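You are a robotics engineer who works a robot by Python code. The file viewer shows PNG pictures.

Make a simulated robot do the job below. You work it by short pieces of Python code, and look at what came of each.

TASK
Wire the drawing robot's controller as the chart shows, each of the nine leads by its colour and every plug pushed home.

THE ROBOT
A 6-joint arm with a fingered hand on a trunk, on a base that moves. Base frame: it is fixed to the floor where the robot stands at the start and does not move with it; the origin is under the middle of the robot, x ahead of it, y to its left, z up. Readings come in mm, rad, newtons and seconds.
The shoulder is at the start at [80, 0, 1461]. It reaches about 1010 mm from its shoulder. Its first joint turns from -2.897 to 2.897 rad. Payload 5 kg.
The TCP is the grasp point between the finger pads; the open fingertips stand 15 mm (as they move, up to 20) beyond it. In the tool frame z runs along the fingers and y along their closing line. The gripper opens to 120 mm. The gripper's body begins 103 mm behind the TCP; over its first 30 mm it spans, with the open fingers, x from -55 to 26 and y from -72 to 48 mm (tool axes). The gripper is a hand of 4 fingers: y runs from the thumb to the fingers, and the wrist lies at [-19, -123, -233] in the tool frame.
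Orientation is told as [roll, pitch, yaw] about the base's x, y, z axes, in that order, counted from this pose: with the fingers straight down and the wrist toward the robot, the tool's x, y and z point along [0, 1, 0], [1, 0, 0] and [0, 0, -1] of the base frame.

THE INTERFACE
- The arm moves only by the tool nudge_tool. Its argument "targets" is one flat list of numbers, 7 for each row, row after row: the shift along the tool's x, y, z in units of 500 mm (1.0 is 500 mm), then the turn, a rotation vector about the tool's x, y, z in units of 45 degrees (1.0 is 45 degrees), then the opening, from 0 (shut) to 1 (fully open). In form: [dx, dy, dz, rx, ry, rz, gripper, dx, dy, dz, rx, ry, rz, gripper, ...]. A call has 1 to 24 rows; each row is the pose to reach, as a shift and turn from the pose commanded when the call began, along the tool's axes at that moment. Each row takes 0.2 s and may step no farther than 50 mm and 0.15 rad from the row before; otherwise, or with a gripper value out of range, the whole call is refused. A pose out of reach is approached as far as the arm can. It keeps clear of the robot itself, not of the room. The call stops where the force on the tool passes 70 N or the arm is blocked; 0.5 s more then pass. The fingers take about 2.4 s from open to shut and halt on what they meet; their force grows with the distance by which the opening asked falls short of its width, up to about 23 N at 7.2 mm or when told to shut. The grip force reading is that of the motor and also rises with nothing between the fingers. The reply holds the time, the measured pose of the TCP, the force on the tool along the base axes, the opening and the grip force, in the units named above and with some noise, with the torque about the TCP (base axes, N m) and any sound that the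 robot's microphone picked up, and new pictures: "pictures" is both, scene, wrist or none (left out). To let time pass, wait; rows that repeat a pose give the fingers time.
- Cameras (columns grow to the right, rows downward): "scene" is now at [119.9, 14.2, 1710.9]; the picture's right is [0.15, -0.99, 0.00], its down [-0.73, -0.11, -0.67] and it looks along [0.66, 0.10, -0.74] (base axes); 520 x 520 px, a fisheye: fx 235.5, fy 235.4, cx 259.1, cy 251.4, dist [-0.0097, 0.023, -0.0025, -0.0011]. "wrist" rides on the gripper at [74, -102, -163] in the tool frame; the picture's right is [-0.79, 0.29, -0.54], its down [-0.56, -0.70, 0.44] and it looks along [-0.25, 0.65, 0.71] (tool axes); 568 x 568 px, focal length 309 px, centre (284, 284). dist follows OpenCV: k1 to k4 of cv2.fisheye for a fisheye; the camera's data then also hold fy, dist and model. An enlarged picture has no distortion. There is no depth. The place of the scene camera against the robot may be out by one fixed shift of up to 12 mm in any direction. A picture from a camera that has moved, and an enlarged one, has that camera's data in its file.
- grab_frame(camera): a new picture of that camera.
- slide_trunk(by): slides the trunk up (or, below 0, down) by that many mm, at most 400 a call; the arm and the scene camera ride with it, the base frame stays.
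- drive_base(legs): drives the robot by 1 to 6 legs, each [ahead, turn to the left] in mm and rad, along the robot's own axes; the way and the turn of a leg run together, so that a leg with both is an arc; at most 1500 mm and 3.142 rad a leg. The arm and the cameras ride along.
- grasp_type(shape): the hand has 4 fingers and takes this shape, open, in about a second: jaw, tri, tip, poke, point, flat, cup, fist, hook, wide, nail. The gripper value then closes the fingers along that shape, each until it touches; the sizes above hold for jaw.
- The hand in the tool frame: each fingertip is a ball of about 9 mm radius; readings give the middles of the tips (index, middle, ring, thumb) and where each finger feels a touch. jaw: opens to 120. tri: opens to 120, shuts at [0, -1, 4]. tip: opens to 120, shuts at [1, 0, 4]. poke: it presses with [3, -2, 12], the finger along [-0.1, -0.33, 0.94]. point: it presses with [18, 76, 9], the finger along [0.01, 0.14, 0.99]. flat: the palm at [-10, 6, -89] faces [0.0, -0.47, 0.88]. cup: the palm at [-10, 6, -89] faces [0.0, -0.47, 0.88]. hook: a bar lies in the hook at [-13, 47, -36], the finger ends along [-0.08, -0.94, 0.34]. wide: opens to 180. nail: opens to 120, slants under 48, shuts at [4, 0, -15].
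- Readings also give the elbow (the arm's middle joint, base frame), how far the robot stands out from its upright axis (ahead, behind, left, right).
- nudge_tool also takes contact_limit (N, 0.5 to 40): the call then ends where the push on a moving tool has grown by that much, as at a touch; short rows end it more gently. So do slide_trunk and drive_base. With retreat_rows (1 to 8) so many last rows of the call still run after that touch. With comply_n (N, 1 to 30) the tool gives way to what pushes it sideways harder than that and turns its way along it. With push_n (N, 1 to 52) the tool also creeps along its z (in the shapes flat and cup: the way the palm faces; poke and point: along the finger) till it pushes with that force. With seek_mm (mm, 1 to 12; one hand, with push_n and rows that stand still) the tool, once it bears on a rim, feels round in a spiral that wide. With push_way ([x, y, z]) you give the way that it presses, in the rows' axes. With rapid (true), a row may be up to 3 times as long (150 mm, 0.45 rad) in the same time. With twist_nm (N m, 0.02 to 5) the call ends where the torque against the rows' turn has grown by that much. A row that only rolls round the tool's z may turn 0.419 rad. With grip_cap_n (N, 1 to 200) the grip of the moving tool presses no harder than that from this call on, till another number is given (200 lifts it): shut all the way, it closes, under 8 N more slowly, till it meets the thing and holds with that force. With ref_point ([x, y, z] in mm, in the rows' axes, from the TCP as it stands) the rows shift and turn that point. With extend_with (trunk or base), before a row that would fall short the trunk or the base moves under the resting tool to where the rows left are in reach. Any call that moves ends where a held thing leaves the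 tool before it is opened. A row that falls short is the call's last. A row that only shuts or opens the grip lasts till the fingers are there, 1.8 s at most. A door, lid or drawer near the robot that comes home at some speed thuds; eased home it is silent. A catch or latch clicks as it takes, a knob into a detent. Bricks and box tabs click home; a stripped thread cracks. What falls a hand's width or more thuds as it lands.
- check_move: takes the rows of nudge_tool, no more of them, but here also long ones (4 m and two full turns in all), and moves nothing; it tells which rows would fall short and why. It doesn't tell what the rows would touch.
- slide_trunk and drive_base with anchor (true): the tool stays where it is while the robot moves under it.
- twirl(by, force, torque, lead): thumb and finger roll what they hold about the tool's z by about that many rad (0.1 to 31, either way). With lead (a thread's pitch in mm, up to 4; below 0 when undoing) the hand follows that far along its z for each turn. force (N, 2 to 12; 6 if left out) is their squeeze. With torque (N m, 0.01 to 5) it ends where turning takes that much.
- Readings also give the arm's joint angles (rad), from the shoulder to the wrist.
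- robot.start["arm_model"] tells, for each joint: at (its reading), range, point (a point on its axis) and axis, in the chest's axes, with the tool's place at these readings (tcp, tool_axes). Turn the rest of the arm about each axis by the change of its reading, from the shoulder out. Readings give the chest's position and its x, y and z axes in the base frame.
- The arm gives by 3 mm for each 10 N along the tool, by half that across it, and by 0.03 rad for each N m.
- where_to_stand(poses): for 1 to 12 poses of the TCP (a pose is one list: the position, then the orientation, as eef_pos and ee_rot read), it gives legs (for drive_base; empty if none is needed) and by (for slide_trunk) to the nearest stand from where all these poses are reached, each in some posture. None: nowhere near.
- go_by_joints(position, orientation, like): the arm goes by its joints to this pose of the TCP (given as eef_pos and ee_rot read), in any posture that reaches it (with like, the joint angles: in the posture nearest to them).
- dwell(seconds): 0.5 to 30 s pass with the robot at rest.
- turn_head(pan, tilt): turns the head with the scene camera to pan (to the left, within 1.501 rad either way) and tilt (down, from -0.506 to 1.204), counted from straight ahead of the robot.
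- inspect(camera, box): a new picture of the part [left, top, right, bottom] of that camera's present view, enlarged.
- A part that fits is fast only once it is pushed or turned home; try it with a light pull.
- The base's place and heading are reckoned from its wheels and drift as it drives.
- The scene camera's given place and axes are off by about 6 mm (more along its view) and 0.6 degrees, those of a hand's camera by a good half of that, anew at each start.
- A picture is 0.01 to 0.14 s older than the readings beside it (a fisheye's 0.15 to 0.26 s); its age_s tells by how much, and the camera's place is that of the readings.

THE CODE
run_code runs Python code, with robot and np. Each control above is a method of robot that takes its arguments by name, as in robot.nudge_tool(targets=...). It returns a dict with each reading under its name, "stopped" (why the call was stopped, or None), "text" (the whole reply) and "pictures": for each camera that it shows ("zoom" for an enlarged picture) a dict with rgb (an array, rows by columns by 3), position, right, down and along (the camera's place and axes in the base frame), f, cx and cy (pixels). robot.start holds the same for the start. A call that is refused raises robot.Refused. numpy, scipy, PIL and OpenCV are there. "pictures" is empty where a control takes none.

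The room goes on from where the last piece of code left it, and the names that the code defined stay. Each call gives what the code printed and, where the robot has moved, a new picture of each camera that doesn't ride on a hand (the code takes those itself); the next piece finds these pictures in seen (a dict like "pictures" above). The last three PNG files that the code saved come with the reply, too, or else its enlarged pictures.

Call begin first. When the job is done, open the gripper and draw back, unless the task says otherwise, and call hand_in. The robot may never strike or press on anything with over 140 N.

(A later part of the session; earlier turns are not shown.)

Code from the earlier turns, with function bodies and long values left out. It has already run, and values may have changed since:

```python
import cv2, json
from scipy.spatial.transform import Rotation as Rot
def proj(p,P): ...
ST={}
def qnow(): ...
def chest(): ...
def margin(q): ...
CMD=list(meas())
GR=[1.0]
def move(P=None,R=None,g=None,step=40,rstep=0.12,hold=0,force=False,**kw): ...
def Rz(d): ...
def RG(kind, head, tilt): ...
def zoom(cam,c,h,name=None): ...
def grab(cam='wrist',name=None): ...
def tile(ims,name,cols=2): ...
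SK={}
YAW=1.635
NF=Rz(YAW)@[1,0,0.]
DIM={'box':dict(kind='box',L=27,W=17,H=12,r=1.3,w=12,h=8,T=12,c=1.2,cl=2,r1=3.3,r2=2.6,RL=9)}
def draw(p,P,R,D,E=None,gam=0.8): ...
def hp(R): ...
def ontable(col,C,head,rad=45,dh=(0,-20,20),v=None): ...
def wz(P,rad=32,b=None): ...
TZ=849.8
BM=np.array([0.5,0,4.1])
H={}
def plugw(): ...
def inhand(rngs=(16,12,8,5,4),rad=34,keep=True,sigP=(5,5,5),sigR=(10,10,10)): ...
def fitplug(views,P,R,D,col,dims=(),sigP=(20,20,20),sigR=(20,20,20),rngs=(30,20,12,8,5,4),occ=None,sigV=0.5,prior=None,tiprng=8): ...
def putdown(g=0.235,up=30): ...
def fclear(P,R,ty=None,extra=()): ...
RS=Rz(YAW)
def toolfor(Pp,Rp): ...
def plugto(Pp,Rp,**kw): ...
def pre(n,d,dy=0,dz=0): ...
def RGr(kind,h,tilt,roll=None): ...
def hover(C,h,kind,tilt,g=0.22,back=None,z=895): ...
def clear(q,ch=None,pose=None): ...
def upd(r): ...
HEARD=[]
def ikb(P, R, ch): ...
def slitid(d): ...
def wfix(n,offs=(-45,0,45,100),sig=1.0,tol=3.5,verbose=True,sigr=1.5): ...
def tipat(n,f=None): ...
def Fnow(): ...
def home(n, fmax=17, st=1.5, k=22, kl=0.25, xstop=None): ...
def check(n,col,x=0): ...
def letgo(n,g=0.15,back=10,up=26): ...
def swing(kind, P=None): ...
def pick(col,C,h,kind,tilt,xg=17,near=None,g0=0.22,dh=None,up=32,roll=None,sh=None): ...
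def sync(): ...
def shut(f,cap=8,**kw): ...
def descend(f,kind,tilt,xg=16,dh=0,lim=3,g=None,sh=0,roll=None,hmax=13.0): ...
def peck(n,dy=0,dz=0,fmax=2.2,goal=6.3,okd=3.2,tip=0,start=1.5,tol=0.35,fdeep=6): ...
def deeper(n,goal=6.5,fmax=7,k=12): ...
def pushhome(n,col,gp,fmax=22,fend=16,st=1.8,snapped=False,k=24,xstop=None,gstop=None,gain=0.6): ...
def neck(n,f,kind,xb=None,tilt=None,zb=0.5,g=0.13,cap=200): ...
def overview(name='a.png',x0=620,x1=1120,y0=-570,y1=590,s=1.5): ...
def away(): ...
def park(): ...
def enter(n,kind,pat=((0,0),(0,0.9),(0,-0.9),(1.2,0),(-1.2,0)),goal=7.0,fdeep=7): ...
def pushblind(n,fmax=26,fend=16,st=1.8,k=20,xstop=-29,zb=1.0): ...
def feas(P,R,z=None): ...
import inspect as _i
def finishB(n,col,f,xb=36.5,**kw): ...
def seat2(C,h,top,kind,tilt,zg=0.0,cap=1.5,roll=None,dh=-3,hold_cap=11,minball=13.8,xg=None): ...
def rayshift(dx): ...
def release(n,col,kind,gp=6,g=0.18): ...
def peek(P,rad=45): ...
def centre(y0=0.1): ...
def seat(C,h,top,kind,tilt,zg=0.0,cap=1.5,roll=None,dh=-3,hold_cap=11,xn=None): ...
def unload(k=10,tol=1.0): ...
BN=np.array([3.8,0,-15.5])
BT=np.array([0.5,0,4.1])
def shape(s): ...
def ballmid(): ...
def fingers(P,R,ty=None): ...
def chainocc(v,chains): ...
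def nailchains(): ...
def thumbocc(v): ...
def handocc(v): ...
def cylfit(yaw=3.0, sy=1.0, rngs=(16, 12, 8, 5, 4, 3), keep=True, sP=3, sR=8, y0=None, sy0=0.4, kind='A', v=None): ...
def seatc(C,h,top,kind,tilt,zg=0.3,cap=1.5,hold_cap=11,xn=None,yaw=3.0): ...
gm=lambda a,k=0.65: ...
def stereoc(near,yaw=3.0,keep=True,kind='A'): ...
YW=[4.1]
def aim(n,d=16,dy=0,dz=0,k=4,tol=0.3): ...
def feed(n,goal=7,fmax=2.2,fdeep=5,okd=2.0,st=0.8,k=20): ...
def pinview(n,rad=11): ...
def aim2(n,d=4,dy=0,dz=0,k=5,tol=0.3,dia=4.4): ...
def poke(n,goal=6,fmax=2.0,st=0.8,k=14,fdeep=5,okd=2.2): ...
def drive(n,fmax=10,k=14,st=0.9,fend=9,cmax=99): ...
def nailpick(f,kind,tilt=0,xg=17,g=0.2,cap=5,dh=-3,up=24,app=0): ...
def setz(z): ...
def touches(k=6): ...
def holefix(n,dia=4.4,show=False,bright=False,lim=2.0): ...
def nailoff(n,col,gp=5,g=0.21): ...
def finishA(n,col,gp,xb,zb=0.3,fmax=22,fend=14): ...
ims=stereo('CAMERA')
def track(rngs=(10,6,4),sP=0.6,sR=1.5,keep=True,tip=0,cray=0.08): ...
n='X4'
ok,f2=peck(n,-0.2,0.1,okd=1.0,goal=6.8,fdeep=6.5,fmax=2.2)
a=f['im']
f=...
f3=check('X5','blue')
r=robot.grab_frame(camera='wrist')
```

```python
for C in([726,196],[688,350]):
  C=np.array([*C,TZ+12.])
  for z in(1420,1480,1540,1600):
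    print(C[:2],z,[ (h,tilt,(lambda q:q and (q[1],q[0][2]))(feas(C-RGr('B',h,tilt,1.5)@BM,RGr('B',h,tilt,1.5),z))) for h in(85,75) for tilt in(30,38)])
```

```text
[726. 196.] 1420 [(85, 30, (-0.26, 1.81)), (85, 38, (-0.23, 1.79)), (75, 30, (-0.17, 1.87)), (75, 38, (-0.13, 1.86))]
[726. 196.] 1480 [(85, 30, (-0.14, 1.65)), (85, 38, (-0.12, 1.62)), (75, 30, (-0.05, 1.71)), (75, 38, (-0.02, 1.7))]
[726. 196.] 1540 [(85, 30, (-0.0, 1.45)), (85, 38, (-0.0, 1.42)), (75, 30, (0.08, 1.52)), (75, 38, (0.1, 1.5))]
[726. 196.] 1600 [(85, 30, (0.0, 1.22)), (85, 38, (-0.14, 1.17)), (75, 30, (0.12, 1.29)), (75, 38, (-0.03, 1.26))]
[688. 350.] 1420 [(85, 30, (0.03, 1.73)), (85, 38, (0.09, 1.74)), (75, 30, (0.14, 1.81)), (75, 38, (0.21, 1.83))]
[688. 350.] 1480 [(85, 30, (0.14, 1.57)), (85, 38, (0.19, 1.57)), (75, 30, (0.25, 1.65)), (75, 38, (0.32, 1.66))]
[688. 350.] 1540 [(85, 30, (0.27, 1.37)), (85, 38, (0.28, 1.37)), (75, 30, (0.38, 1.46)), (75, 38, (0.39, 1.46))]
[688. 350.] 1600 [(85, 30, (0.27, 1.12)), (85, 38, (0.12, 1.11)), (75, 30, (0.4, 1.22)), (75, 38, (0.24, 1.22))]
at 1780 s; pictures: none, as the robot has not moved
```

```python
for C in([765,400],[765,340]):
    for h in(40,50):
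        R=RGr('A',h-3,15,0); print(C,h,feas(np.array([*C,TZ+12])-R@BM,R))
R=RGr('A',85,15,0); print(feas(np.array([726,196,TZ+12])-R@BM,R))
move([860,-300,1000],RG('A',80,10)); move([800,170,975],RG('A',88,10))
ims=pick('green',(726,196),88,'A',10,near=None,up=20); tile(ims,'a.png',2)
```

```text
[765, 400] 40 ([-1.21, 0.26, 1.57, -0.72, -1.92, 2.0], 0.08, (11, 'table', 'it'))
[765, 400] 50 ([-1.21, 0.2, 1.66, -0.72, -1.83, 1.85], 0.18, (11, 'table', 'it'))
[765, 340] 40 ([-1.16, 0.13, 1.75, -0.73, -1.93, 1.93], 0.08, (11, 'table', 'it'))
[765, 340] 50 ([-1.15, 0.07, 1.83, -0.72, -1.82, 1.78], 0.19, (11, 'table', 'it'))
([-0.75, -0.47, 2.3, -0.33, -1.22, 0.94], 0.27, (11, 'table', 'it'))
  >> out of reach, approached as far as the arm can: row 1 (row 1: the arm would meet the robot's body; short by 8.0 mm and 0.0 rad)
  >> out of reach, approached as far as the arm can: row 1 (row 1: the arm would meet the robot's body; short by 27.0 mm and 0.0 rad)
green centre [712.93 146.06 856.87] hpr [87.5 -0.  -0. ] fit 7 8 0.31 to face 365.9
Traceback (most recent call last):
  File "code198", line 6, in <module>
    ims=pick('green',(726,196),88,'A',10,near=None,up=20); tile(ims,'a.png',2)
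  File "code88", line 6, in pick
    assert f['good']>0.6*f['n'] and f['good']>35,'poor fit'
           ^^^^^^^^^^^^^^^^^^^^^^^^^^^^^^^^^^^^^
AssertionError: poor fit
at 1786 s; pictures: scene, 4738_zoom.png
```

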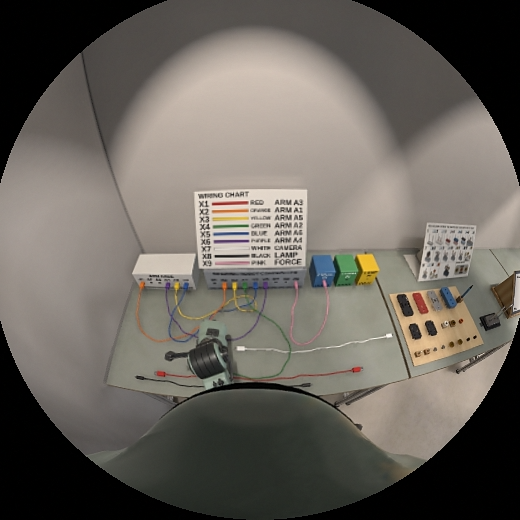

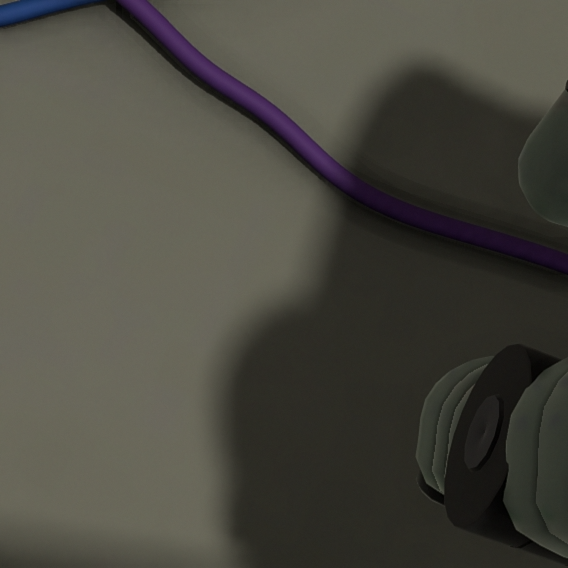

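```python
sync(); print(CMD[0],qnow()); upd(robot.slide_trunk(by=90)); sync(); print(chest()[0],CMD[0])
R=RGr('A',85,10,0); print(feas(np.array([726,196,TZ+12])-R@BM,R),feas(np.array([726,164,895]),R))
ims=pick('green',(726,196),88,'A',10,near=None,up=20); tile(ims,'a.png',2)
```

```text
[781.35 164.71 951.57] [-0.51 -0.28  2.45 -0.2  -1.53  0.55]
[ 378.7   -0.8 1506.1] [ 780.13  165.77 1040.36]
([-0.81, -0.44, 2.04, -0.45, -1.09, 1.06], 0.53, (11, 'table', 'it')) ([-0.69, -0.5, 2.16, -0.37, -1.1, 0.91], 0.41, (40, 'table', 'it'))
  >> out of reach, approached as far as the arm can: row 1 (row 1: the arm would meet the robot's body; short by 39.0 mm and 0.0 rad)
  >> out of reach, approached as far as the arm can: row 1 (row 1: the arm would meet the robot's body; short by 40.0 mm and 0.0 rad)
green centre [710.87 144.77 856.88] hpr [85.9 -0.   0. ] fit 15 15 0.46 to face 368.0
Traceback (most recent call last):
  File "code199", line 3, in <module>
    ims=pick('green',(726,196),88,'A',10,near=None,up=20); tile(ims,'a.png',2)
  File "code88", line 6, in pick
    assert f['good']>0.6*f['n'] and f['good']>35,'poor fit'
           ^^^^^^^^^^^^^^^^^^^^^^^^^^^^^^^^^^^^^
AssertionError: poor fit
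at 1788 s; pictures: scene, 4746_zoom.png
```

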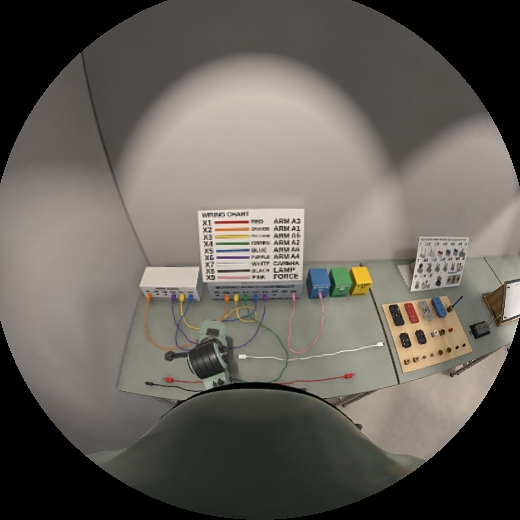

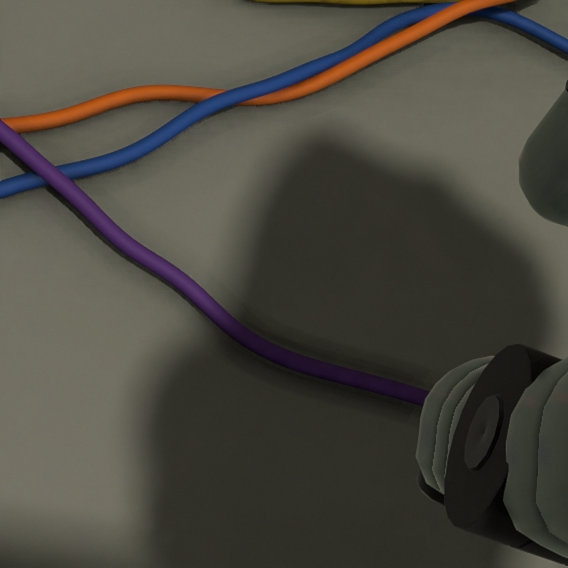

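```python
sync(); move([830,200,1010],RG('A',88,0)); sync()
def cm(P,R):
    t=list(CMD[1].T@(np.array(P,float)-CMD[0])/500)+list(Rot.from_matrix(CMD[1].T@R).as_rotvec()/(np.pi/4))+[GR[0]]
    return robot.check_move(targets=[float(x) for x in t])['text'][:230]
for tilt in(10,0,-15,-25):
    R=RGr('A',85,tilt,0); print(tilt,cm(np.array([726,196,TZ+12])-R@BM,R)); print('   hover',cm([726,190,895],R))
```

```text
10 would fall short: row 1 (row 1: the arm would meet the robot's body; short by 82.0 mm and 0.087 rad; the last pose is in reach with the trunk moved by -200.0 mm; with extend_with the robot looks for a place from which the rows are
   hover would fall short: row 1 (row 1: the arm would meet the robot's body; short by 71.0 mm and 0.087 rad; no clear posture reaches the last pose from here; it does with the base 100.0 mm ahead and 0.0 to the left; it does with the tool
0 every row is in reach
fingertips at the last pose, as now bent (base frame): [[747.0, 196.0, 863.0], [720.0, 185.0, 923.0], [715.0, 165.0, 934.0], [702.0, 199.0, 864.0]]
   hover every row is in reach
fingertips at the last pose, as now bent (base frame): [[747.0, 190.0, 892.0], [721.0, 180.0, 952.0], [715.0, 159.0, 963.0], [703.0, 193.0, 893.0]]
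-15 every row is in reach
fingertips at the last pose, as now bent (base frame): [[747.0, 195.0, 863.0], [722.0, 201.0, 924.0], [716.0, 184.0, 940.0], [702.0, 199.0, 864.0]]
   hover every row is in reach
fingertips at the last pose, as now bent (base frame): [[747.0, 189.0, 892.0], [722.0, 194.0, 953.0], [716.0, 177.0, 969.0], [702.0, 192.0, 893.0]]
-25 every row is in reach
fingertips at the last pose, as now bent (base frame): [[747.0, 195.0, 863.0], [723.0, 211.0, 922.0], [717.0, 197.0, 941.0], [702.0, 199.0, 864.0]]
   hover every row is in reach
fingertips at the last pose, as now bent (base frame): [[747.0, 188.0, 892.0], [723.0, 204.0, 952.0], [717.0, 190.0, 971.0], [702.0, 191.0, 893.0]]
at 1790 s; pictures: scene
```

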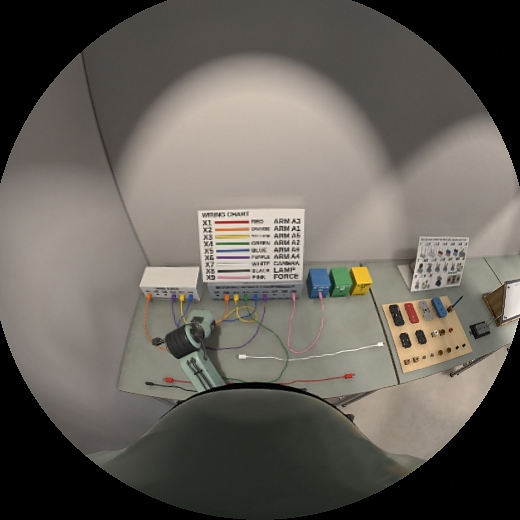

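```python
hover((726,196),88,'A',-10,back=24); f=ontable('green',(726,196),88); assert f['good']>60
descend(f,'A',-8,xg=17,dh=-3,sh=ballmid()[1]*0.7,roll=0); shut(f)
move(CMD[0]+[0,0,25],step=8,hold=2); print('lifted',ST['finger_gap'],ST.get('touch')); f1=inhand(rngs=(24,16,12,8,5,4)); tile([f['im'],f1['im']],'a.png',2)
```

```text
green centre [724.11 193.86 856.63] hpr [86.6  0.2 -0.2] fit 152 156 0.39 to face 353.4
STOPPED: stopped in row 3: the force on the tool changed by as much a
STOPPED: stopped in row 3: the force on the tool changed by as much a
STOPPED: stopped in row 4: the force on the tool changed by as much a
ball height 13.6 touch None F [1.0, 1.6, 1.5]
gap 11.1 gf 8.6 tips [2.0, 15.3, 4.9] [0.6, -15.8, 3.7] touch [[1.1, 8.9, 5.4], None, None, [0.1, -8.4, 4.0]]
lifted 11.1 [[1.0, 8.8, 5.2], None, None, [0.6, -8.4, 4.3]]
in hand: hpr [85.8 -1.2  4.1] ball in plug [-15.72   1.74   8.38] change [-0.62 -0.08 -1.78  4.3   1.39 -0.87] fit 106 134 0.37
at 1803 s; pictures: scene, a.png
```

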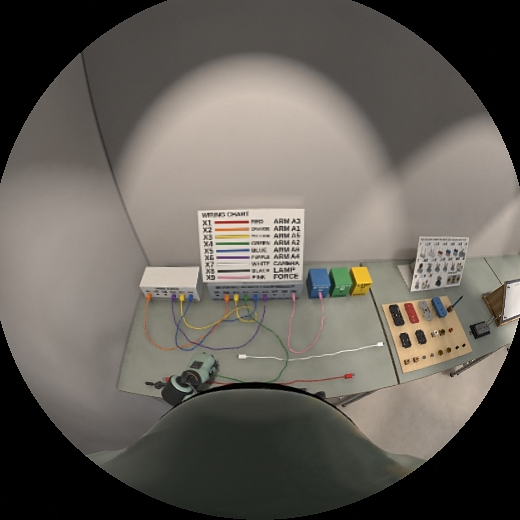

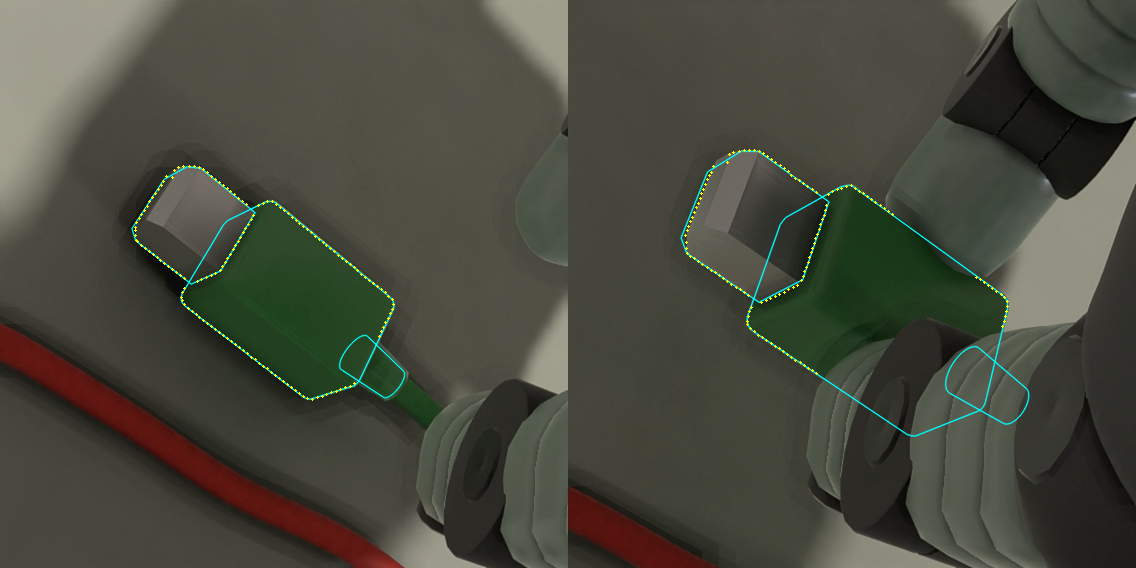

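```python
P,R=plugw(); R=Rz(52); print(feas(*toolfor(np.array([772,365,TZ+7])+R[:,0]*14,R)))
plugto([760,280,950],Rz(82),step=12,rstep=0.06); plugto([790,400,940],Rz(62),step=12,rstep=0.06); plugto(np.array([772,365,TZ+7.1+10])+R[:,0]*14,R,step=12,rstep=0.06,hold=2)
sync(); f=inhand(); P,R=putdown(); move([800,350,950],RG('A',90,-5)); move([810,360,960],RG('B',-40,20)); move([790,360,950],RG('B',20,30))
hover((772,365),50,'B',30); f2=ontable('green',(772,365),55); fs=ontable('red',(688,350),91); tile([f['im'],f2['im'],fs['im']],'a.png',3)
```

```text
([-1.14, 0.33, 1.24, -0.68, -1.84, 1.71], 0.16, (14, 'table', 'tt'))
in hand: hpr [50.8  0.2  0.5] ball in plug [-16.18   1.6    8.2 ] change [ 0.46  0.15  0.17  0.49 -0.22 -1.29] fit 113 140 0.38
green centre [772.56 367.07 856.59] hpr [53.2 -0.7 -0.2] fit 124 136 0.45 to face 300.0
red centre [689.24 350.19 857.  ] hpr [91.6 -0.5 -0.8] fit 107 133 0.39 to face 383.8
at 1823 s; pictures: scene, a.png
```

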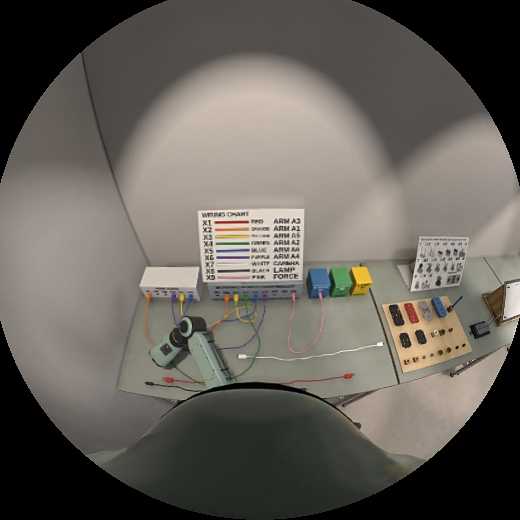

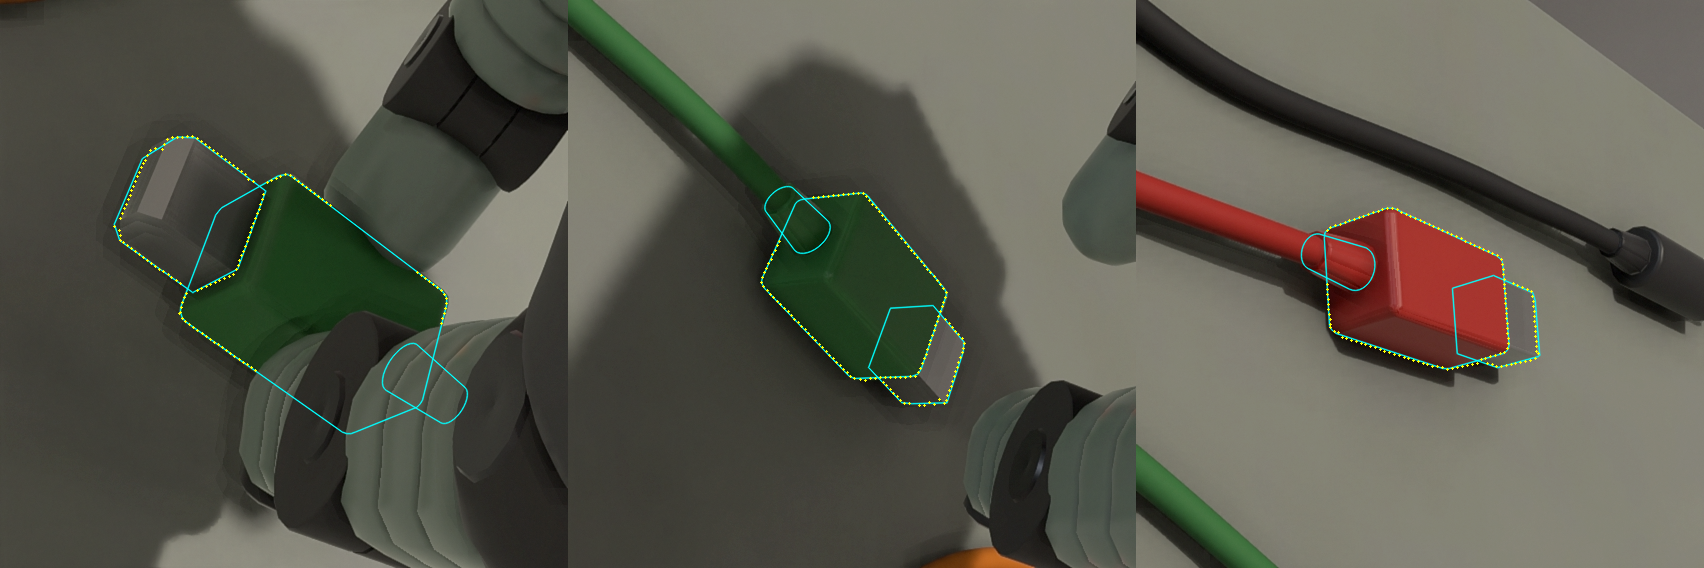

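```python
ims=pick('green',(772.5,367),53,'B',30,xg=19,near=None,up=28); centre(0)
ims2=seat((689.2,350.2),76,TZ+14.15,'B',39,xn=19); tile([ims[1],ims2[1],ims2[2]],'a.png',3)
```

```text
green centre [772.25 367.97 856.7 ] hpr [53.  -0.2 -0.4] fit 133 141 0.4 to face 300.3
STOPPED: stopped in row 6: the force on the tool changed by as much a
ball height 14.1 touch [None, None, None, [4.0, -27.1, 16.5]] F [-0.5, -0.2, 2.2]
gap 12.0 gf 3.7 tips [2.4, 16.5, 5.4] [-1.3, -16.1, 4.0] touch [[1.7, 9.3, 5.0], None, None, [0.7, -11.8, 6.8]]
lifted 12.0 [[1.2, 9.5, 4.8], None, None, [0.0, -8.1, 3.5]]
in hand: hpr [52.9  0.4 -1.5] ball in plug [-19.21  -1.63   5.92] change [ 0.68  2.44  1.28 -1.06 -0.61 -0.13] fit 64 64 0.18
centred by -3.4 [-16.67   0.     4.29]
STOPPED: stopped in row 5: the force on the tool changed by as much a
rest 0.2 [0.1, 0.5, -0.3]
in hand: hpr [73.7  0.5 -0.9] ball in plug [-17.19  -0.21   4.14] change [ 0.57 -0.    0.18 -1.09 -0.66 -2.36] fit 68 74 0.21
slid 14.5 1.1 [0.1, 0.2, 2.8]
tight 11.4 5.1 [0.6, -0.6, 2.2]
in hand: hpr [75.7  0.1 -2.3] ball in plug [-19.61  -1.3    1.13] change [ 0.91  1.05 -1.07 -2.29 -0.08 -0.29] fit 53 62 0.24
13.3 5.0 [0.44 0.38 0.28 0.47 0.63 0.98]
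at 1842 s; pictures: scene, a.png
```

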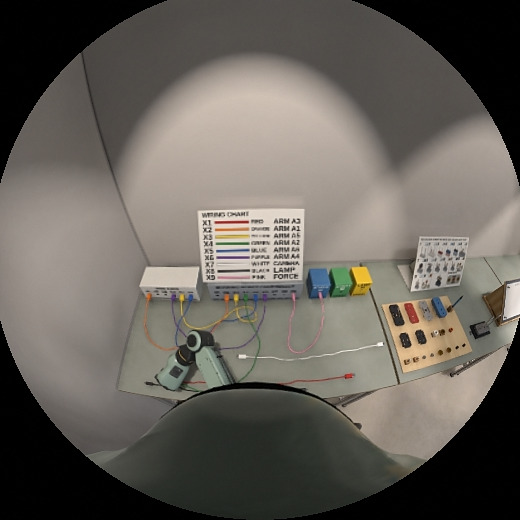

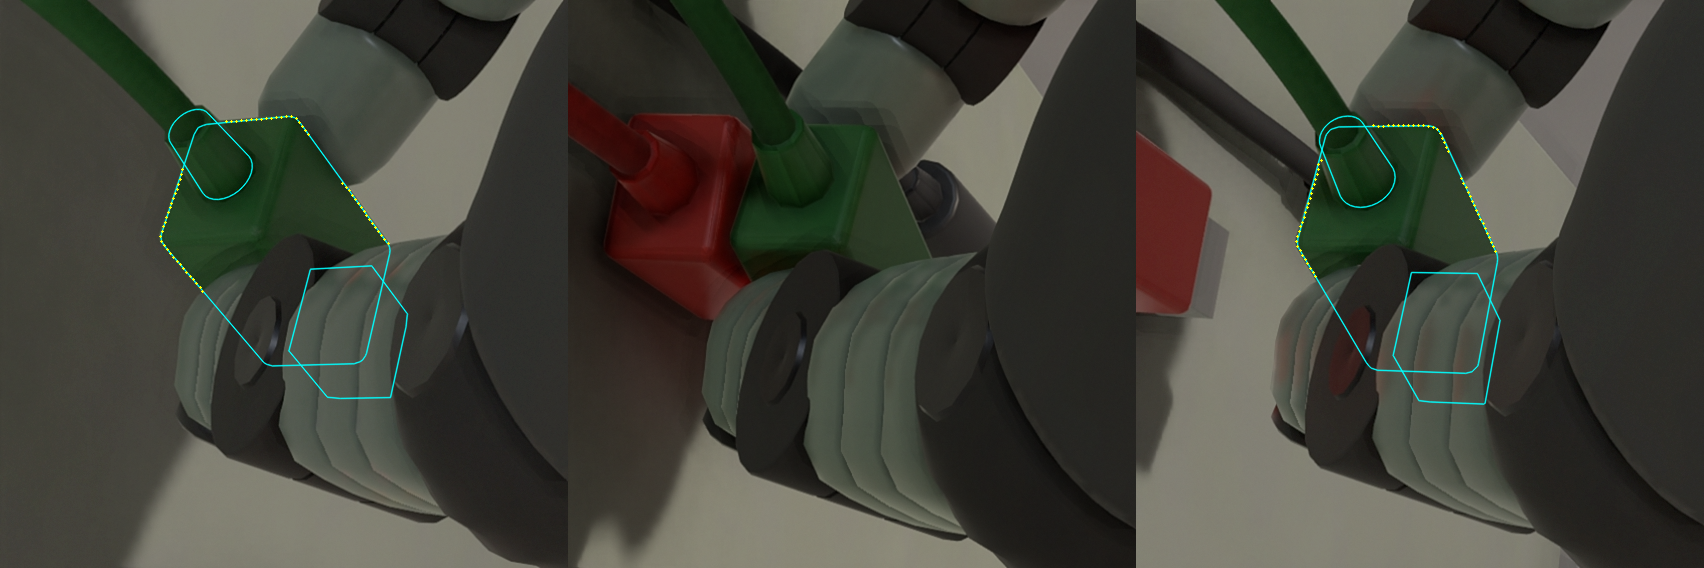

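```python
n='A2'; YW[0]=None
plugto([760,380,990],Rz(60),step=15,rstep=0.08); plugto([900,460,1030],Rz(30),step=15,rstep=0.08); upd(robot.slide_trunk(by=-85)); sync(); print(chest()[0],plugw()[0])
plugto([1000,475,935],Rz(3),step=15,rstep=0.08); plugto(pre(n,22),RS,step=10,rstep=0.08,hold=3); sync(); wfix(n); m=touches()
f=inhand(sigP=(2,2,2),sigR=(4,4,3)); centre(-(m[1]+m[4])/2-0.3); YW[0]=float(np.degrees(np.arcsin(-H['R'][1,0]))); print(YW,fclear(*toolfor(pre(n,-7),RS),extra=[('A1',(SK['A1'],RS))]))
tile([f['im'],gm(grab()['rgb'])],'a.png',2)
```

```text
[ 379.    -0.3 1422.9] [899.3  458.89 946.01]
fix [-0.59  0.58 -0.46] [-0.46  0.23  0.22] 11 ['A3'] res 0.05 0.1
touch [2.3 9.  5.2] [ 0.2 -8.1  3.6] tips [ 1.9 15.5  5. ] [  0.2 -16.4   4.4] gf 5.1 6
in hand: hpr [0.9 2.6 0.6] ball in plug [-20.36  -1.37   2.22] change [ 0.85  0.03 -0.79  0.51 -2.54 -0.53] fit 55 59 0.24
centred by -1.3 [-19.32  -0.75   1.74]
[-2.408000967414165] {'box': (np.float64(10.3), 'rm'), 'wall': 67, 'A1': (np.float64(2.5), 'id')}
at 1855 s; pictures: scene, a.png
```

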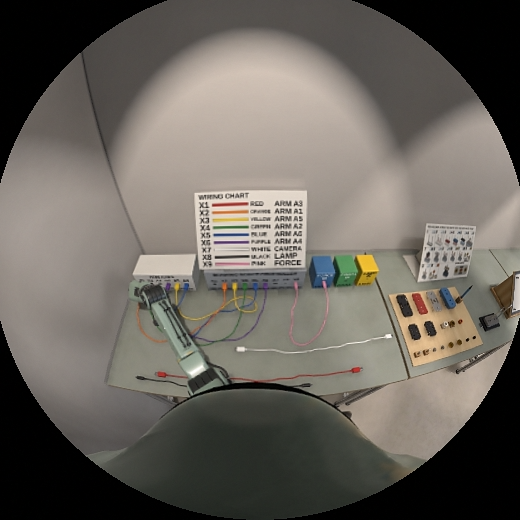

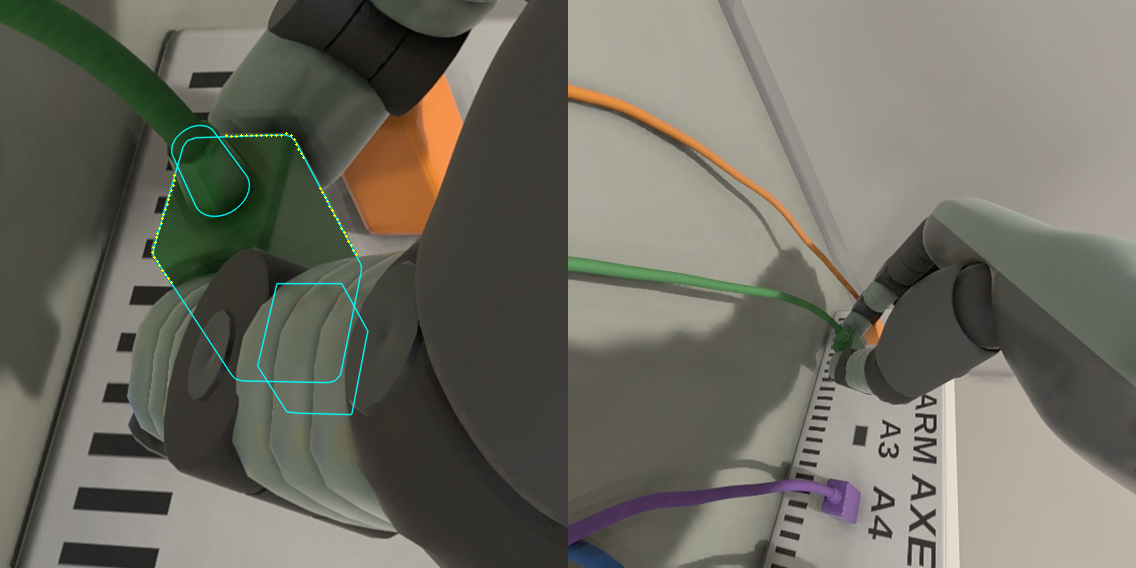

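```python
plugto(pre(n,10),RS,step=5,hold=3); sync(); wfix(n); f=track(sP=1,sR=3)
ok,f2=peck(n,0,0,okd=1.0,goal=6.8,fdeep=6.5,fmax=2.2); print(ST['torque'],ST.get('touch')); tile([f['im'],f2['im']],'a.png',2)
```

```text
fix [-1.11 -0.12 -0.56] [0.45 0.26 0.11] 13 ['A3'] res 0.04 0.12
peck 0 0 start [-1.89 -0.25 -0.09] [-0.1  0.1  0.1]
   cmd -0.7 tip [-0.73 -0.09 -0.41] slip [ 0.   0.   0.  -0.1 -0.1 -0.1] F [-0.1  -0.36 -0.49] 55
   cmd -0.8 tip [-0.75 -0.14 -0.35] slip [ 0.   0.   0.  -0.1 -0.1 -0.1] F [-0.09 -0.05 -0.29] 55
   cmd 0.2 tip [ 0.2  -0.04 -0.5 ] slip [ 0.   0.  -0.  -0.1 -0.1  0. ] F [-0.22 -0.12 -0.12] 55
   cmd 1.7 tip [1.68 0.01 0.11] slip [ 0.   0.   0.  -0.1 -0.1 -0. ] F [-0.38  0.   -0.23] 56
   cmd 2.7 tip [ 2.63  0.23 -0.22] slip [-0.   0.1 -0.1 -0.  -0.1 -0. ] F [-0.34 -0.2  -0.22] 54
   cmd 3.9 tip [ 3.64  0.54 -0.46] slip [-0.2  0.2 -0.3  0.8 -0.1 -0.2] F [-1.7   0.02 -0.42] 56
   cmd 3.8 tip [ 3.6   0.43 -0.43] slip [-0.2  0.2 -0.3  0.7 -0.3 -0.3] F [-2.18  0.05 -0.16] 56
   cmd 4.9 tip [ 4.58  0.62 -0.47] slip [-0.3  0.3 -0.2  0.8 -0.2 -0.2] F [-2.9  -0.54 -0.5 ] 43
   cmd 5.6 tip [ 5.21  0.48 -0.24] slip [-0.4  0.4 -0.3  0.2 -0.1 -0.1] F [-3.96 -0.89 -0.43] 44
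   cmd 6.0 tip [ 5.54  0.55 -0.29] slip [-0.4  0.4 -0.4  0.3  0.2 -0.1] F [-4.65 -0.97 -0.46] 43
   cmd 6.3 tip [ 5.85  0.64 -0.4 ] slip [-0.5  0.4 -0.4  0.2  0.3 -0.1] F [-5.18 -0.6  -0.17] 44
   cmd 8.3 tip [ 7.88  0.47 -0.23] slip [-0.4  0.4 -0.4  0.2 -0.3 -0.1] F [-4.08 -0.34 -0.37] 44
[-0.01, 0.02, -0.01] [[2.0, 8.1, 3.7], None, None, [1.0, -9.2, 5.0]]
at 1872 s; pictures: scene, a.png
```

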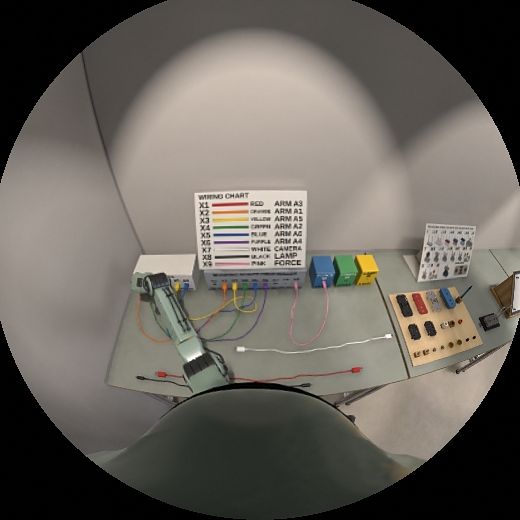

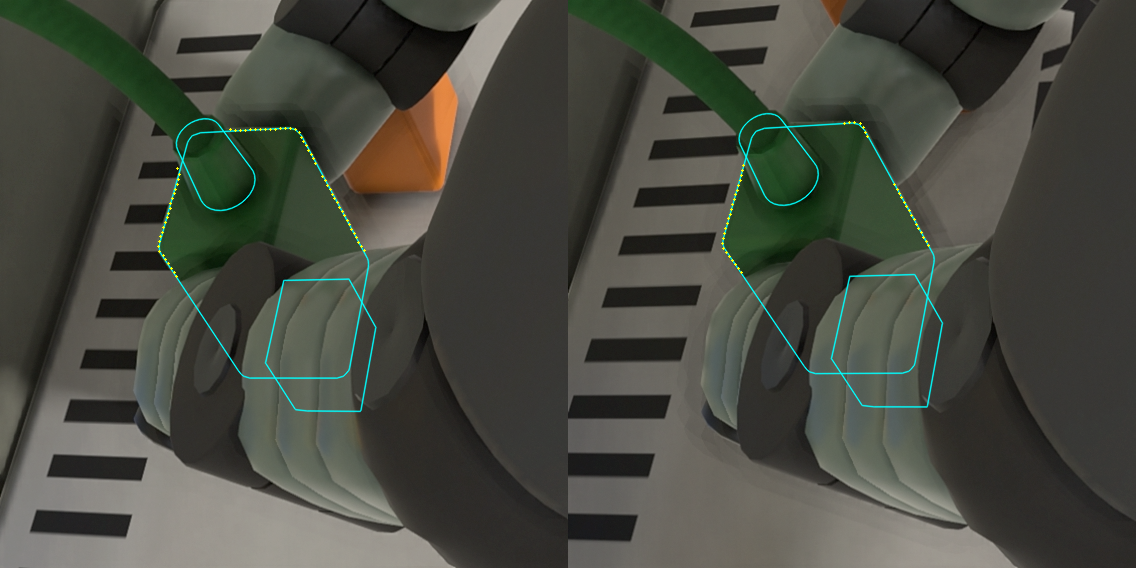

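```python
f=release(n,'green','B',5,g=0.165); a=f['im']
if 2<f['gap']<9 and f['good']>60:
    f=finishB(n,'green',f,fmax=20)
move(CMD[0]+[-30,-10,20],step=15); park(); im=overview()
```

```text
unloaded [0.22, -0.09, -0.48]
open [1.6, 19.2, 5.0] [0.1, -20.0, 4.0] None [ 0.25  0.16 -0.16]
CHECK A2 green gap 4.6 [ 0.24 -1.03] [ 4.5 -0.5 -0.7] 103 117
neck [3.6, 8.7, 4.1] [0.7, -11.7, 2.6] [[0.8, 3.7, 5.1], None, None, [0.0, -3.6, 5.1]] [-1.4  -0.34  0.02] 10.3
  tips [-42.2  -2.7   0.9] F [-1.4  -0.34  0.02] [3.6 8.7 4.1] [  0.7 -11.7   2.6]
  tips [-41.5  -2.4   1.1] F [-3.62 -0.54  0.16] [2.8 8.6 4.2] [  0.7 -11.7   2.6]
  tips [-40.9  -0.3   0.5] F [-6.28 -0.69 -0.13] [2.8 8.6 4.2] [  1.1 -10.    2.9]
  tips [-40.1  -0.6   0.4] F [-7.7 -0.4 -0.2] [2.8 8.6 4.2] [  0.8 -11.2   2.7]
  tips [-39.4  -0.2   0.3] F [-9.85 -0.57  0.17] [2.8 8.6 4.2] [  0.8 -11.2   2.7]
  tips [-38.8   0.1   0.9] F [-11.46  -1.34   0.02] [2.8 8.6 4.2] [  0.8 -11.2   2.7]
  >> HEARD snap at 1888.3
  tips [-34.8  -0.5   1.5] F [-8.9  -0.94  0.35] [2.8 8.6 4.2] [  0.8 -11.2   2.7]
  tips [-34.7  -0.2   0.8] F [-10.49  -1.34  -0.17] [2.8 8.6 4.2] [  0.8 -11.2   2.7]
  tips [-34.7   0.2   0.6] F [-13.79  -2.01   0.29] [2.8 8.6 4.2] [  2.3 -11.    3. ]
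  tips [-34.4   0.4   0.6] F [-17.84  -2.14   0.05] [2.8 8.6 4.2] [  2.3 -11.    3. ]
unloaded [0.83, -0.16, 0.06]
CHECK A2 green gap -0.9 [ 0.47 -0.34] [0.5 0.1 0.4] 77 89
snapped True
at 1911 s; pictures: scene, a.png
```

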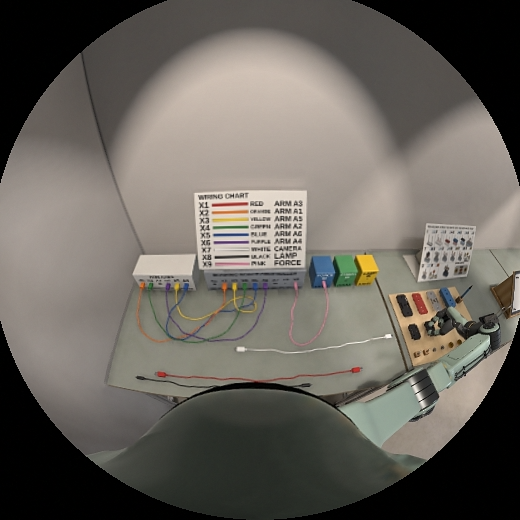

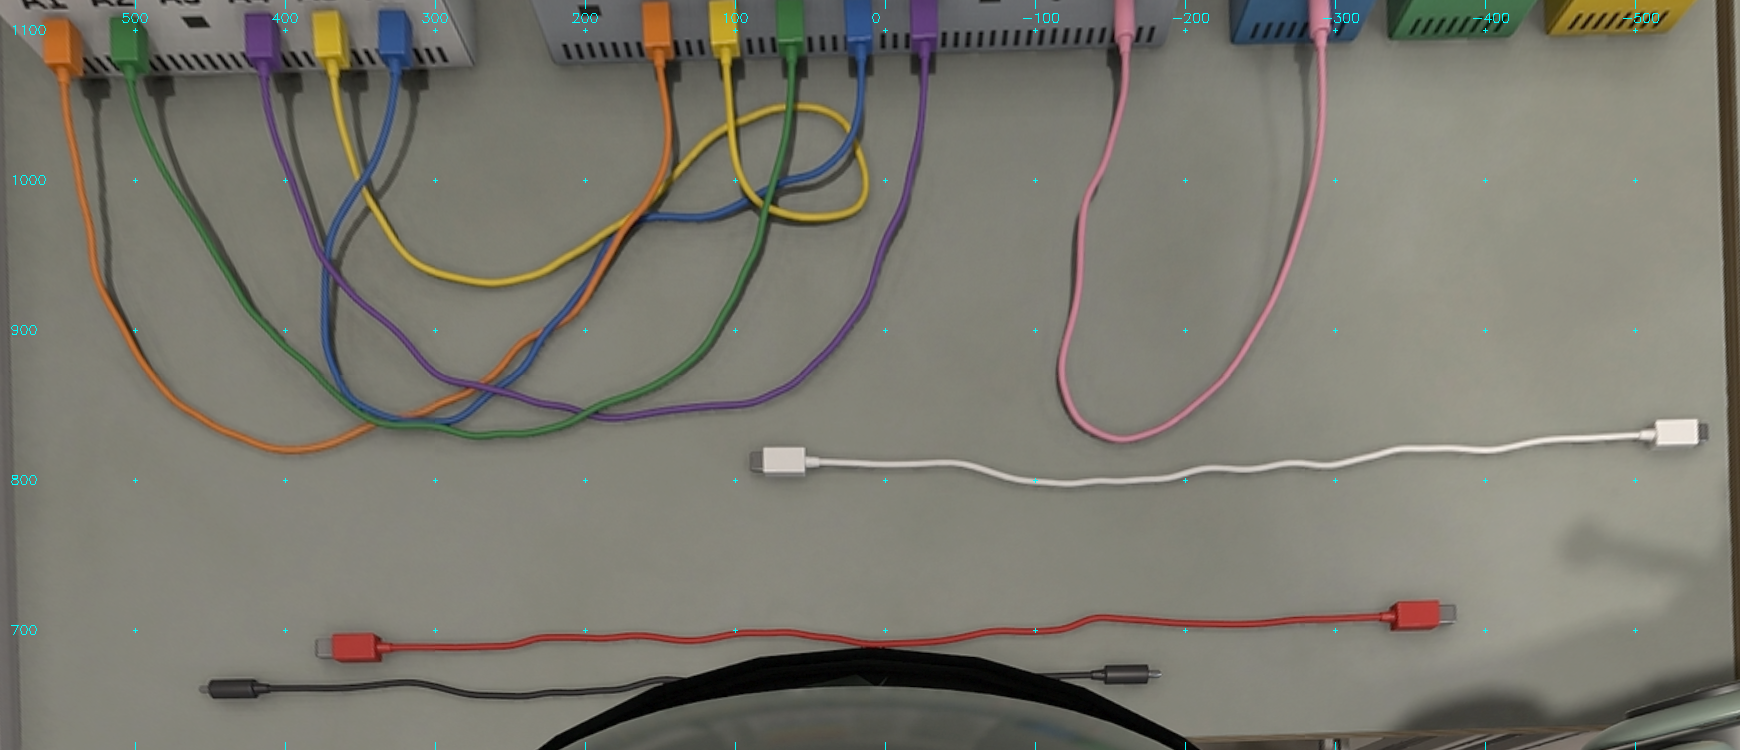

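```python
move([880,-300,1000],RG('A',80,10)); move([860,60,975],RG('A',90,0),g=0.22); C=np.array([812,66,TZ+5]); WV=[];WO=[]
for h,tilt,back in((60,-15,25),(120,-15,20),(90,0,26)):
    hover(C,h,'A',tilt,back=back); sync(); v=wz(C+[0,6,0],34); WV.append(v); WO.append(thumbocc(v))
f0=ontable('white',C,90)
f=fitplug(WV,f0['P'],f0['R'],DIM['white'],'white',dims=('L','W','H','T','w','h'),sigP=(3,3,.6),sigR=(.3,.3,5),occ=WO,sigV=0.4,rngs=(12,8,5,4,3))
print(f['D'],f['P'],hp(f['R']),f['o'],f['good'],f['n'],f['med']); tile([draw(v,f['P']+o,f['R'],f['D'],E) for v,o,E in zip(WV,f['o'],f['E'])],'a.png',3)
```

```text
>> out of reach, approached as far as the arm can: row 5 (row 5: the arm would meet the robot's body; short by 2.0 mm and 0.105 rad)
  >> out of reach, approached as far as the arm can: row 1 (row 1: the arm would meet the robot's body; short by 2.0 mm and 0.105 rad)
  >> out of reach, approached as far as the arm can: row 1 (row 1: the arm would meet the robot's body; short by 4.0 mm and 0.087 rad)
  >> out of reach, approached as far as the arm can: row 1 (row 1: the arm would meet the robot's body; short by 3.0 mm and 0.087 rad)
white centre [811.44  65.57 854.84] hpr [90.   0.5 -0.3] fit 124 134 0.11 to face 269.7
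{'kind': 'box', 'L': np.float64(28.150252074215327), 'W': np.float64(17.04644159720187), 'H': np.float64(10.009432597763723), 'r': 1.5, 'w': np.float64(-3.8727785049564027), 'h': np.float64(11.90412926454396), 'T': np.float64(12504.273063908633), 'c': 0.5, 'cl': 1.0, 'r1': 3.9, 'r2': 3.0, 'RL': 8.8} [811.    79.82 855.45] [89.9  0.3 -0.1] [[-0.62 -0.03  0.79]
 [ 0.28 -0.01 -0.28]
 [ 0.33  0.04 -0.27]] 905 918 0.30308432524486917
at 1920 s; pictures: scene, a.png
```

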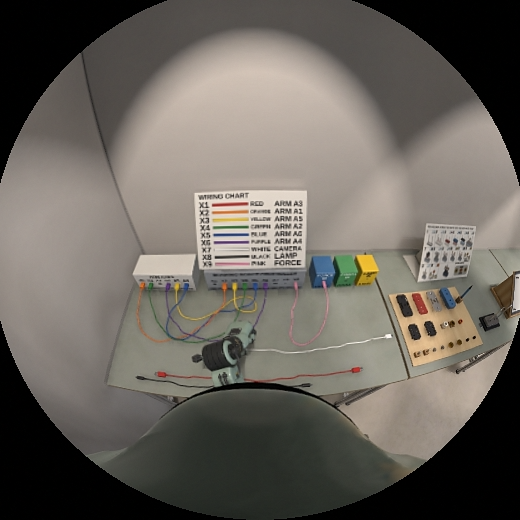

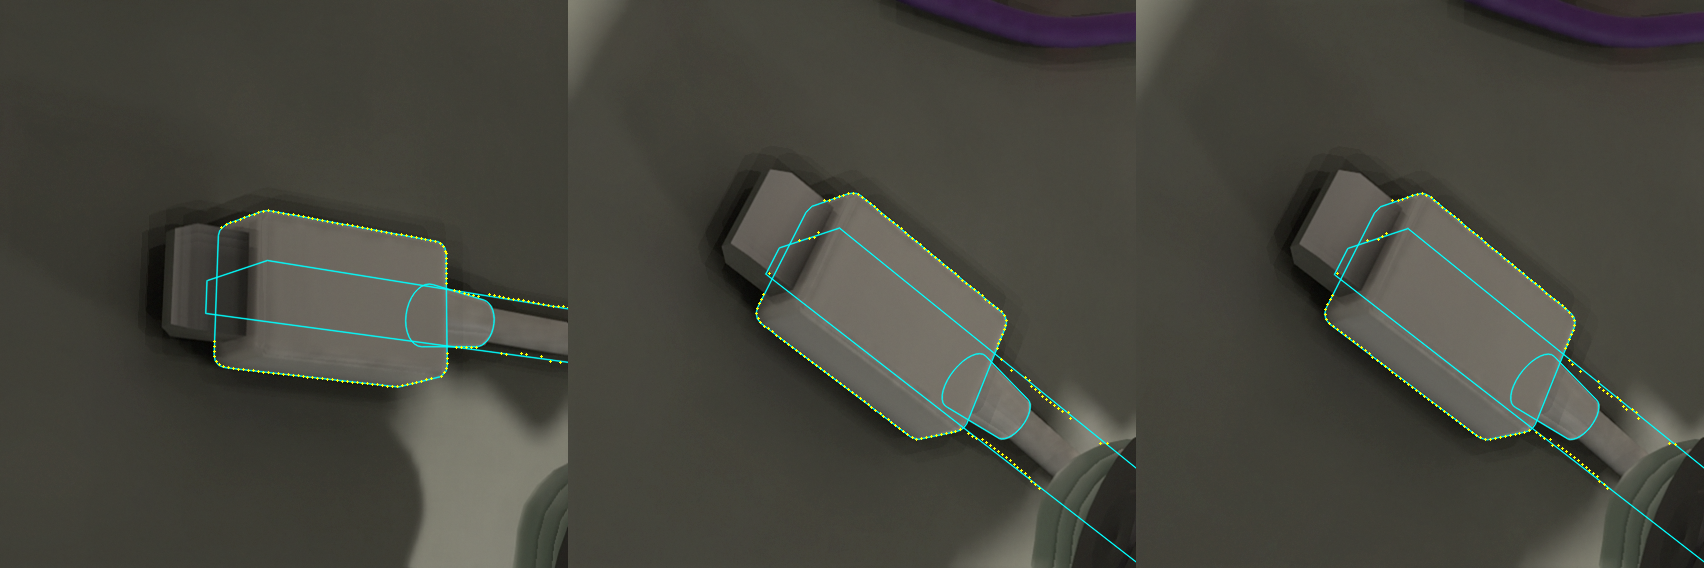

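```python
DIM['white'].update(L=28.15,W=17.05,H=10.0,T=8.6,w=11.8,h=4.6,c=0.6,cl=1.2); D=DIM['white']; ims=[]
for v,o in zip(WV[:2],f['o']):
    im=draw(v,f['P']+o,f['R'],D,gam=0.55); c=(proj(v,f['P']+o+f['R'][:,0]*3)).astype(int); ims.append(cv2.resize(im[c[1]-110:c[1]+110,c[0]-110:c[0]+110],(660,660),interpolation=cv2.INTER_CUBIC))
tile(ims,'a.png',2); sync(); print(qnow(),CMD[0])
for tilt in(5,0,-10,-20):
    R=RGr('A',87,tilt,0); print(tilt,cm(np.array([811.4,62,TZ+12])-R@BM,R)[:150])
```

```text
[-0.39 -0.28  2.27 -0.46 -1.46  0.27] [810.5  49.  894.2]
5 would fall short: row 1 (row 1: the arm would meet the robot's body; short by 31.0 mm and 0.349 rad; the last pose is in reach with the trunk moved by
0 would fall short: row 1 (row 1: the arm would meet the robot's body; short by 31.0 mm and 0.279 rad; the last pose is in reach with the trunk moved by
-10 would fall short: row 1 (row 1: the arm would meet the robot's body; short by 30.0 mm and 0.087 rad; the last pose is in reach with the trunk moved by
-20 every row is in reach
fingertips at the last pose, as now bent (base frame): [[834.0, 62.0, 860.0], [809.0, 72.0, 921.0], [804.0, 55.0, 937.0], [789.0
at 1920 s; pictures: scene, a.png
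```

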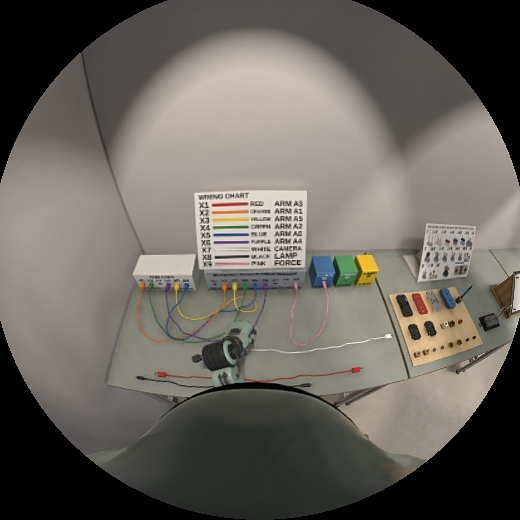

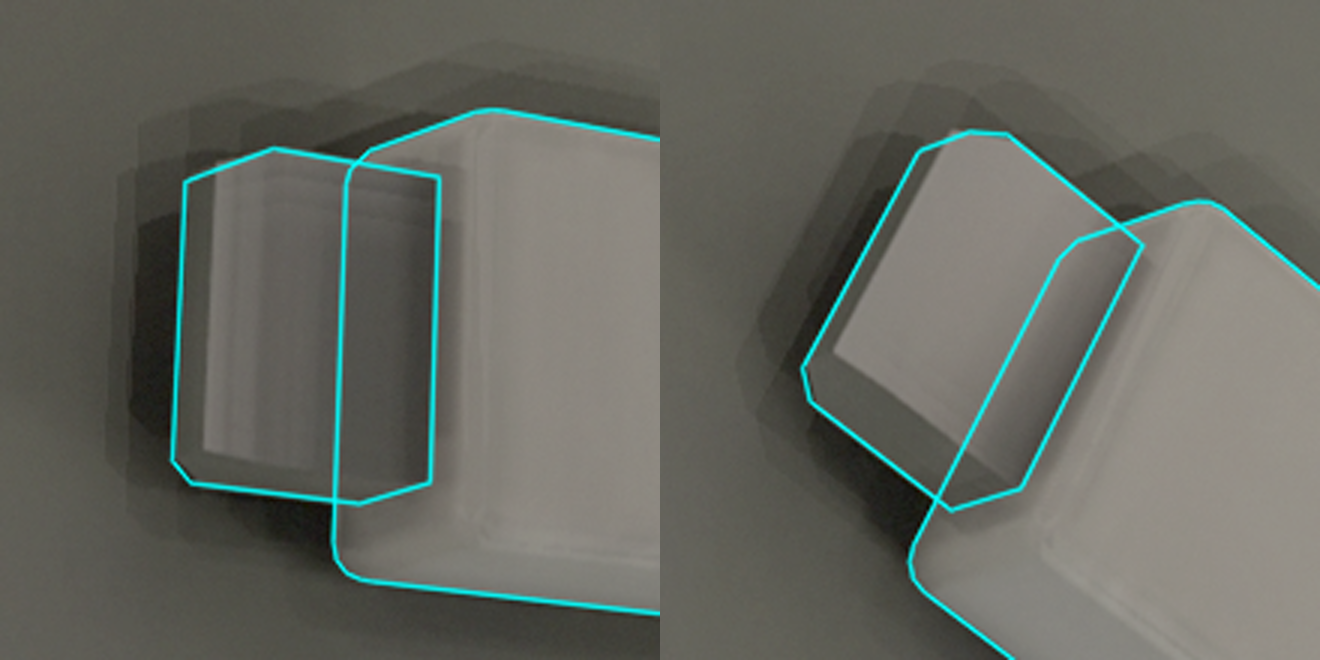

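```python
def feas2(P,R,dx,z):
    c,C=chest(); c=c.copy(); c[0]+=dx; c[2]=z
    q=ikb(np.array(P,float),R,(c,C)); return None if q is None else (float(q[2].round(2)),round(margin(q),2),clear(q,(c,C))[0])
for dx in(-110,):
  for z in(1300,1350,1420):
    o=[]
    for n_,kind,tilt in(('X7','A',33),('X8','A',16),('CAMERA','A',33),('LAMP','A',16),('LAMP','A',33),('X1','B',36),('A3','B',36),('A3','B',25)):
        R=RGr(kind,YAW-3,tilt); o.append((n_,feas2(SK[n_]-NF*22-R@(BN if tilt==16 else BT),R,dx,z)))
    print(dx,z,o)
print(ST.get('stands out'),[k for k in ST])
```

```text
-110 1300 [('X7', (1.45, 0.47, 13)), ('X8', (1.18, 0.36, 11)), ('CAMERA', (1.17, 0.83, 13)), ('LAMP', None), ('LAMP', (0.83, 0.8, 13)), ('X1', (1.43, 0.66, 7)), ('A3', (1.09, 0.97, 8)), ('A3', (0.89, 0.85, -4))]
-110 1350 [('X7', (1.36, 0.56, 13)), ('X8', (1.07, 0.46, 11)), ('CAMERA', (1.06, 0.95, 13)), ('LAMP', None), ('LAMP', (0.67, 0.64, 13)), ('X1', (1.34, 0.76, 7)), ('A3', (0.98, 0.95, 8)), ('A3', (0.76, 0.72, -4))]
-110 1420 [('X7', (1.19, 0.71, 13)), ('X8', (0.87, 0.62, 11)), ('CAMERA', (0.84, 0.81, 13)), ('LAMP', None), ('LAMP', None), ('X1', (1.17, 0.91, 7)), ('A3', (0.74, 0.71, 8)), ('A3', (0.37, 0.34, -4))]
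[487.0, 296.0, 338.0, 338.0] ['stopped', 'time_s', 'eef_pos', 'ee_rot', 'contact_force', 'torque', 'finger_gap', 'gripper_force', 'shape', 'fingertips', 'joint angles', 'elbow', 'trunk travel left (down, up)', 'robot x, y, heading', 'stands out', 'chest position', 'chest axes', 'head pan, tilt', "joints allow a turn about the tool's z of", 'out of reach, approached as far as the arm can']
at 1920 s; pictures: none, as the robot has not moved
```

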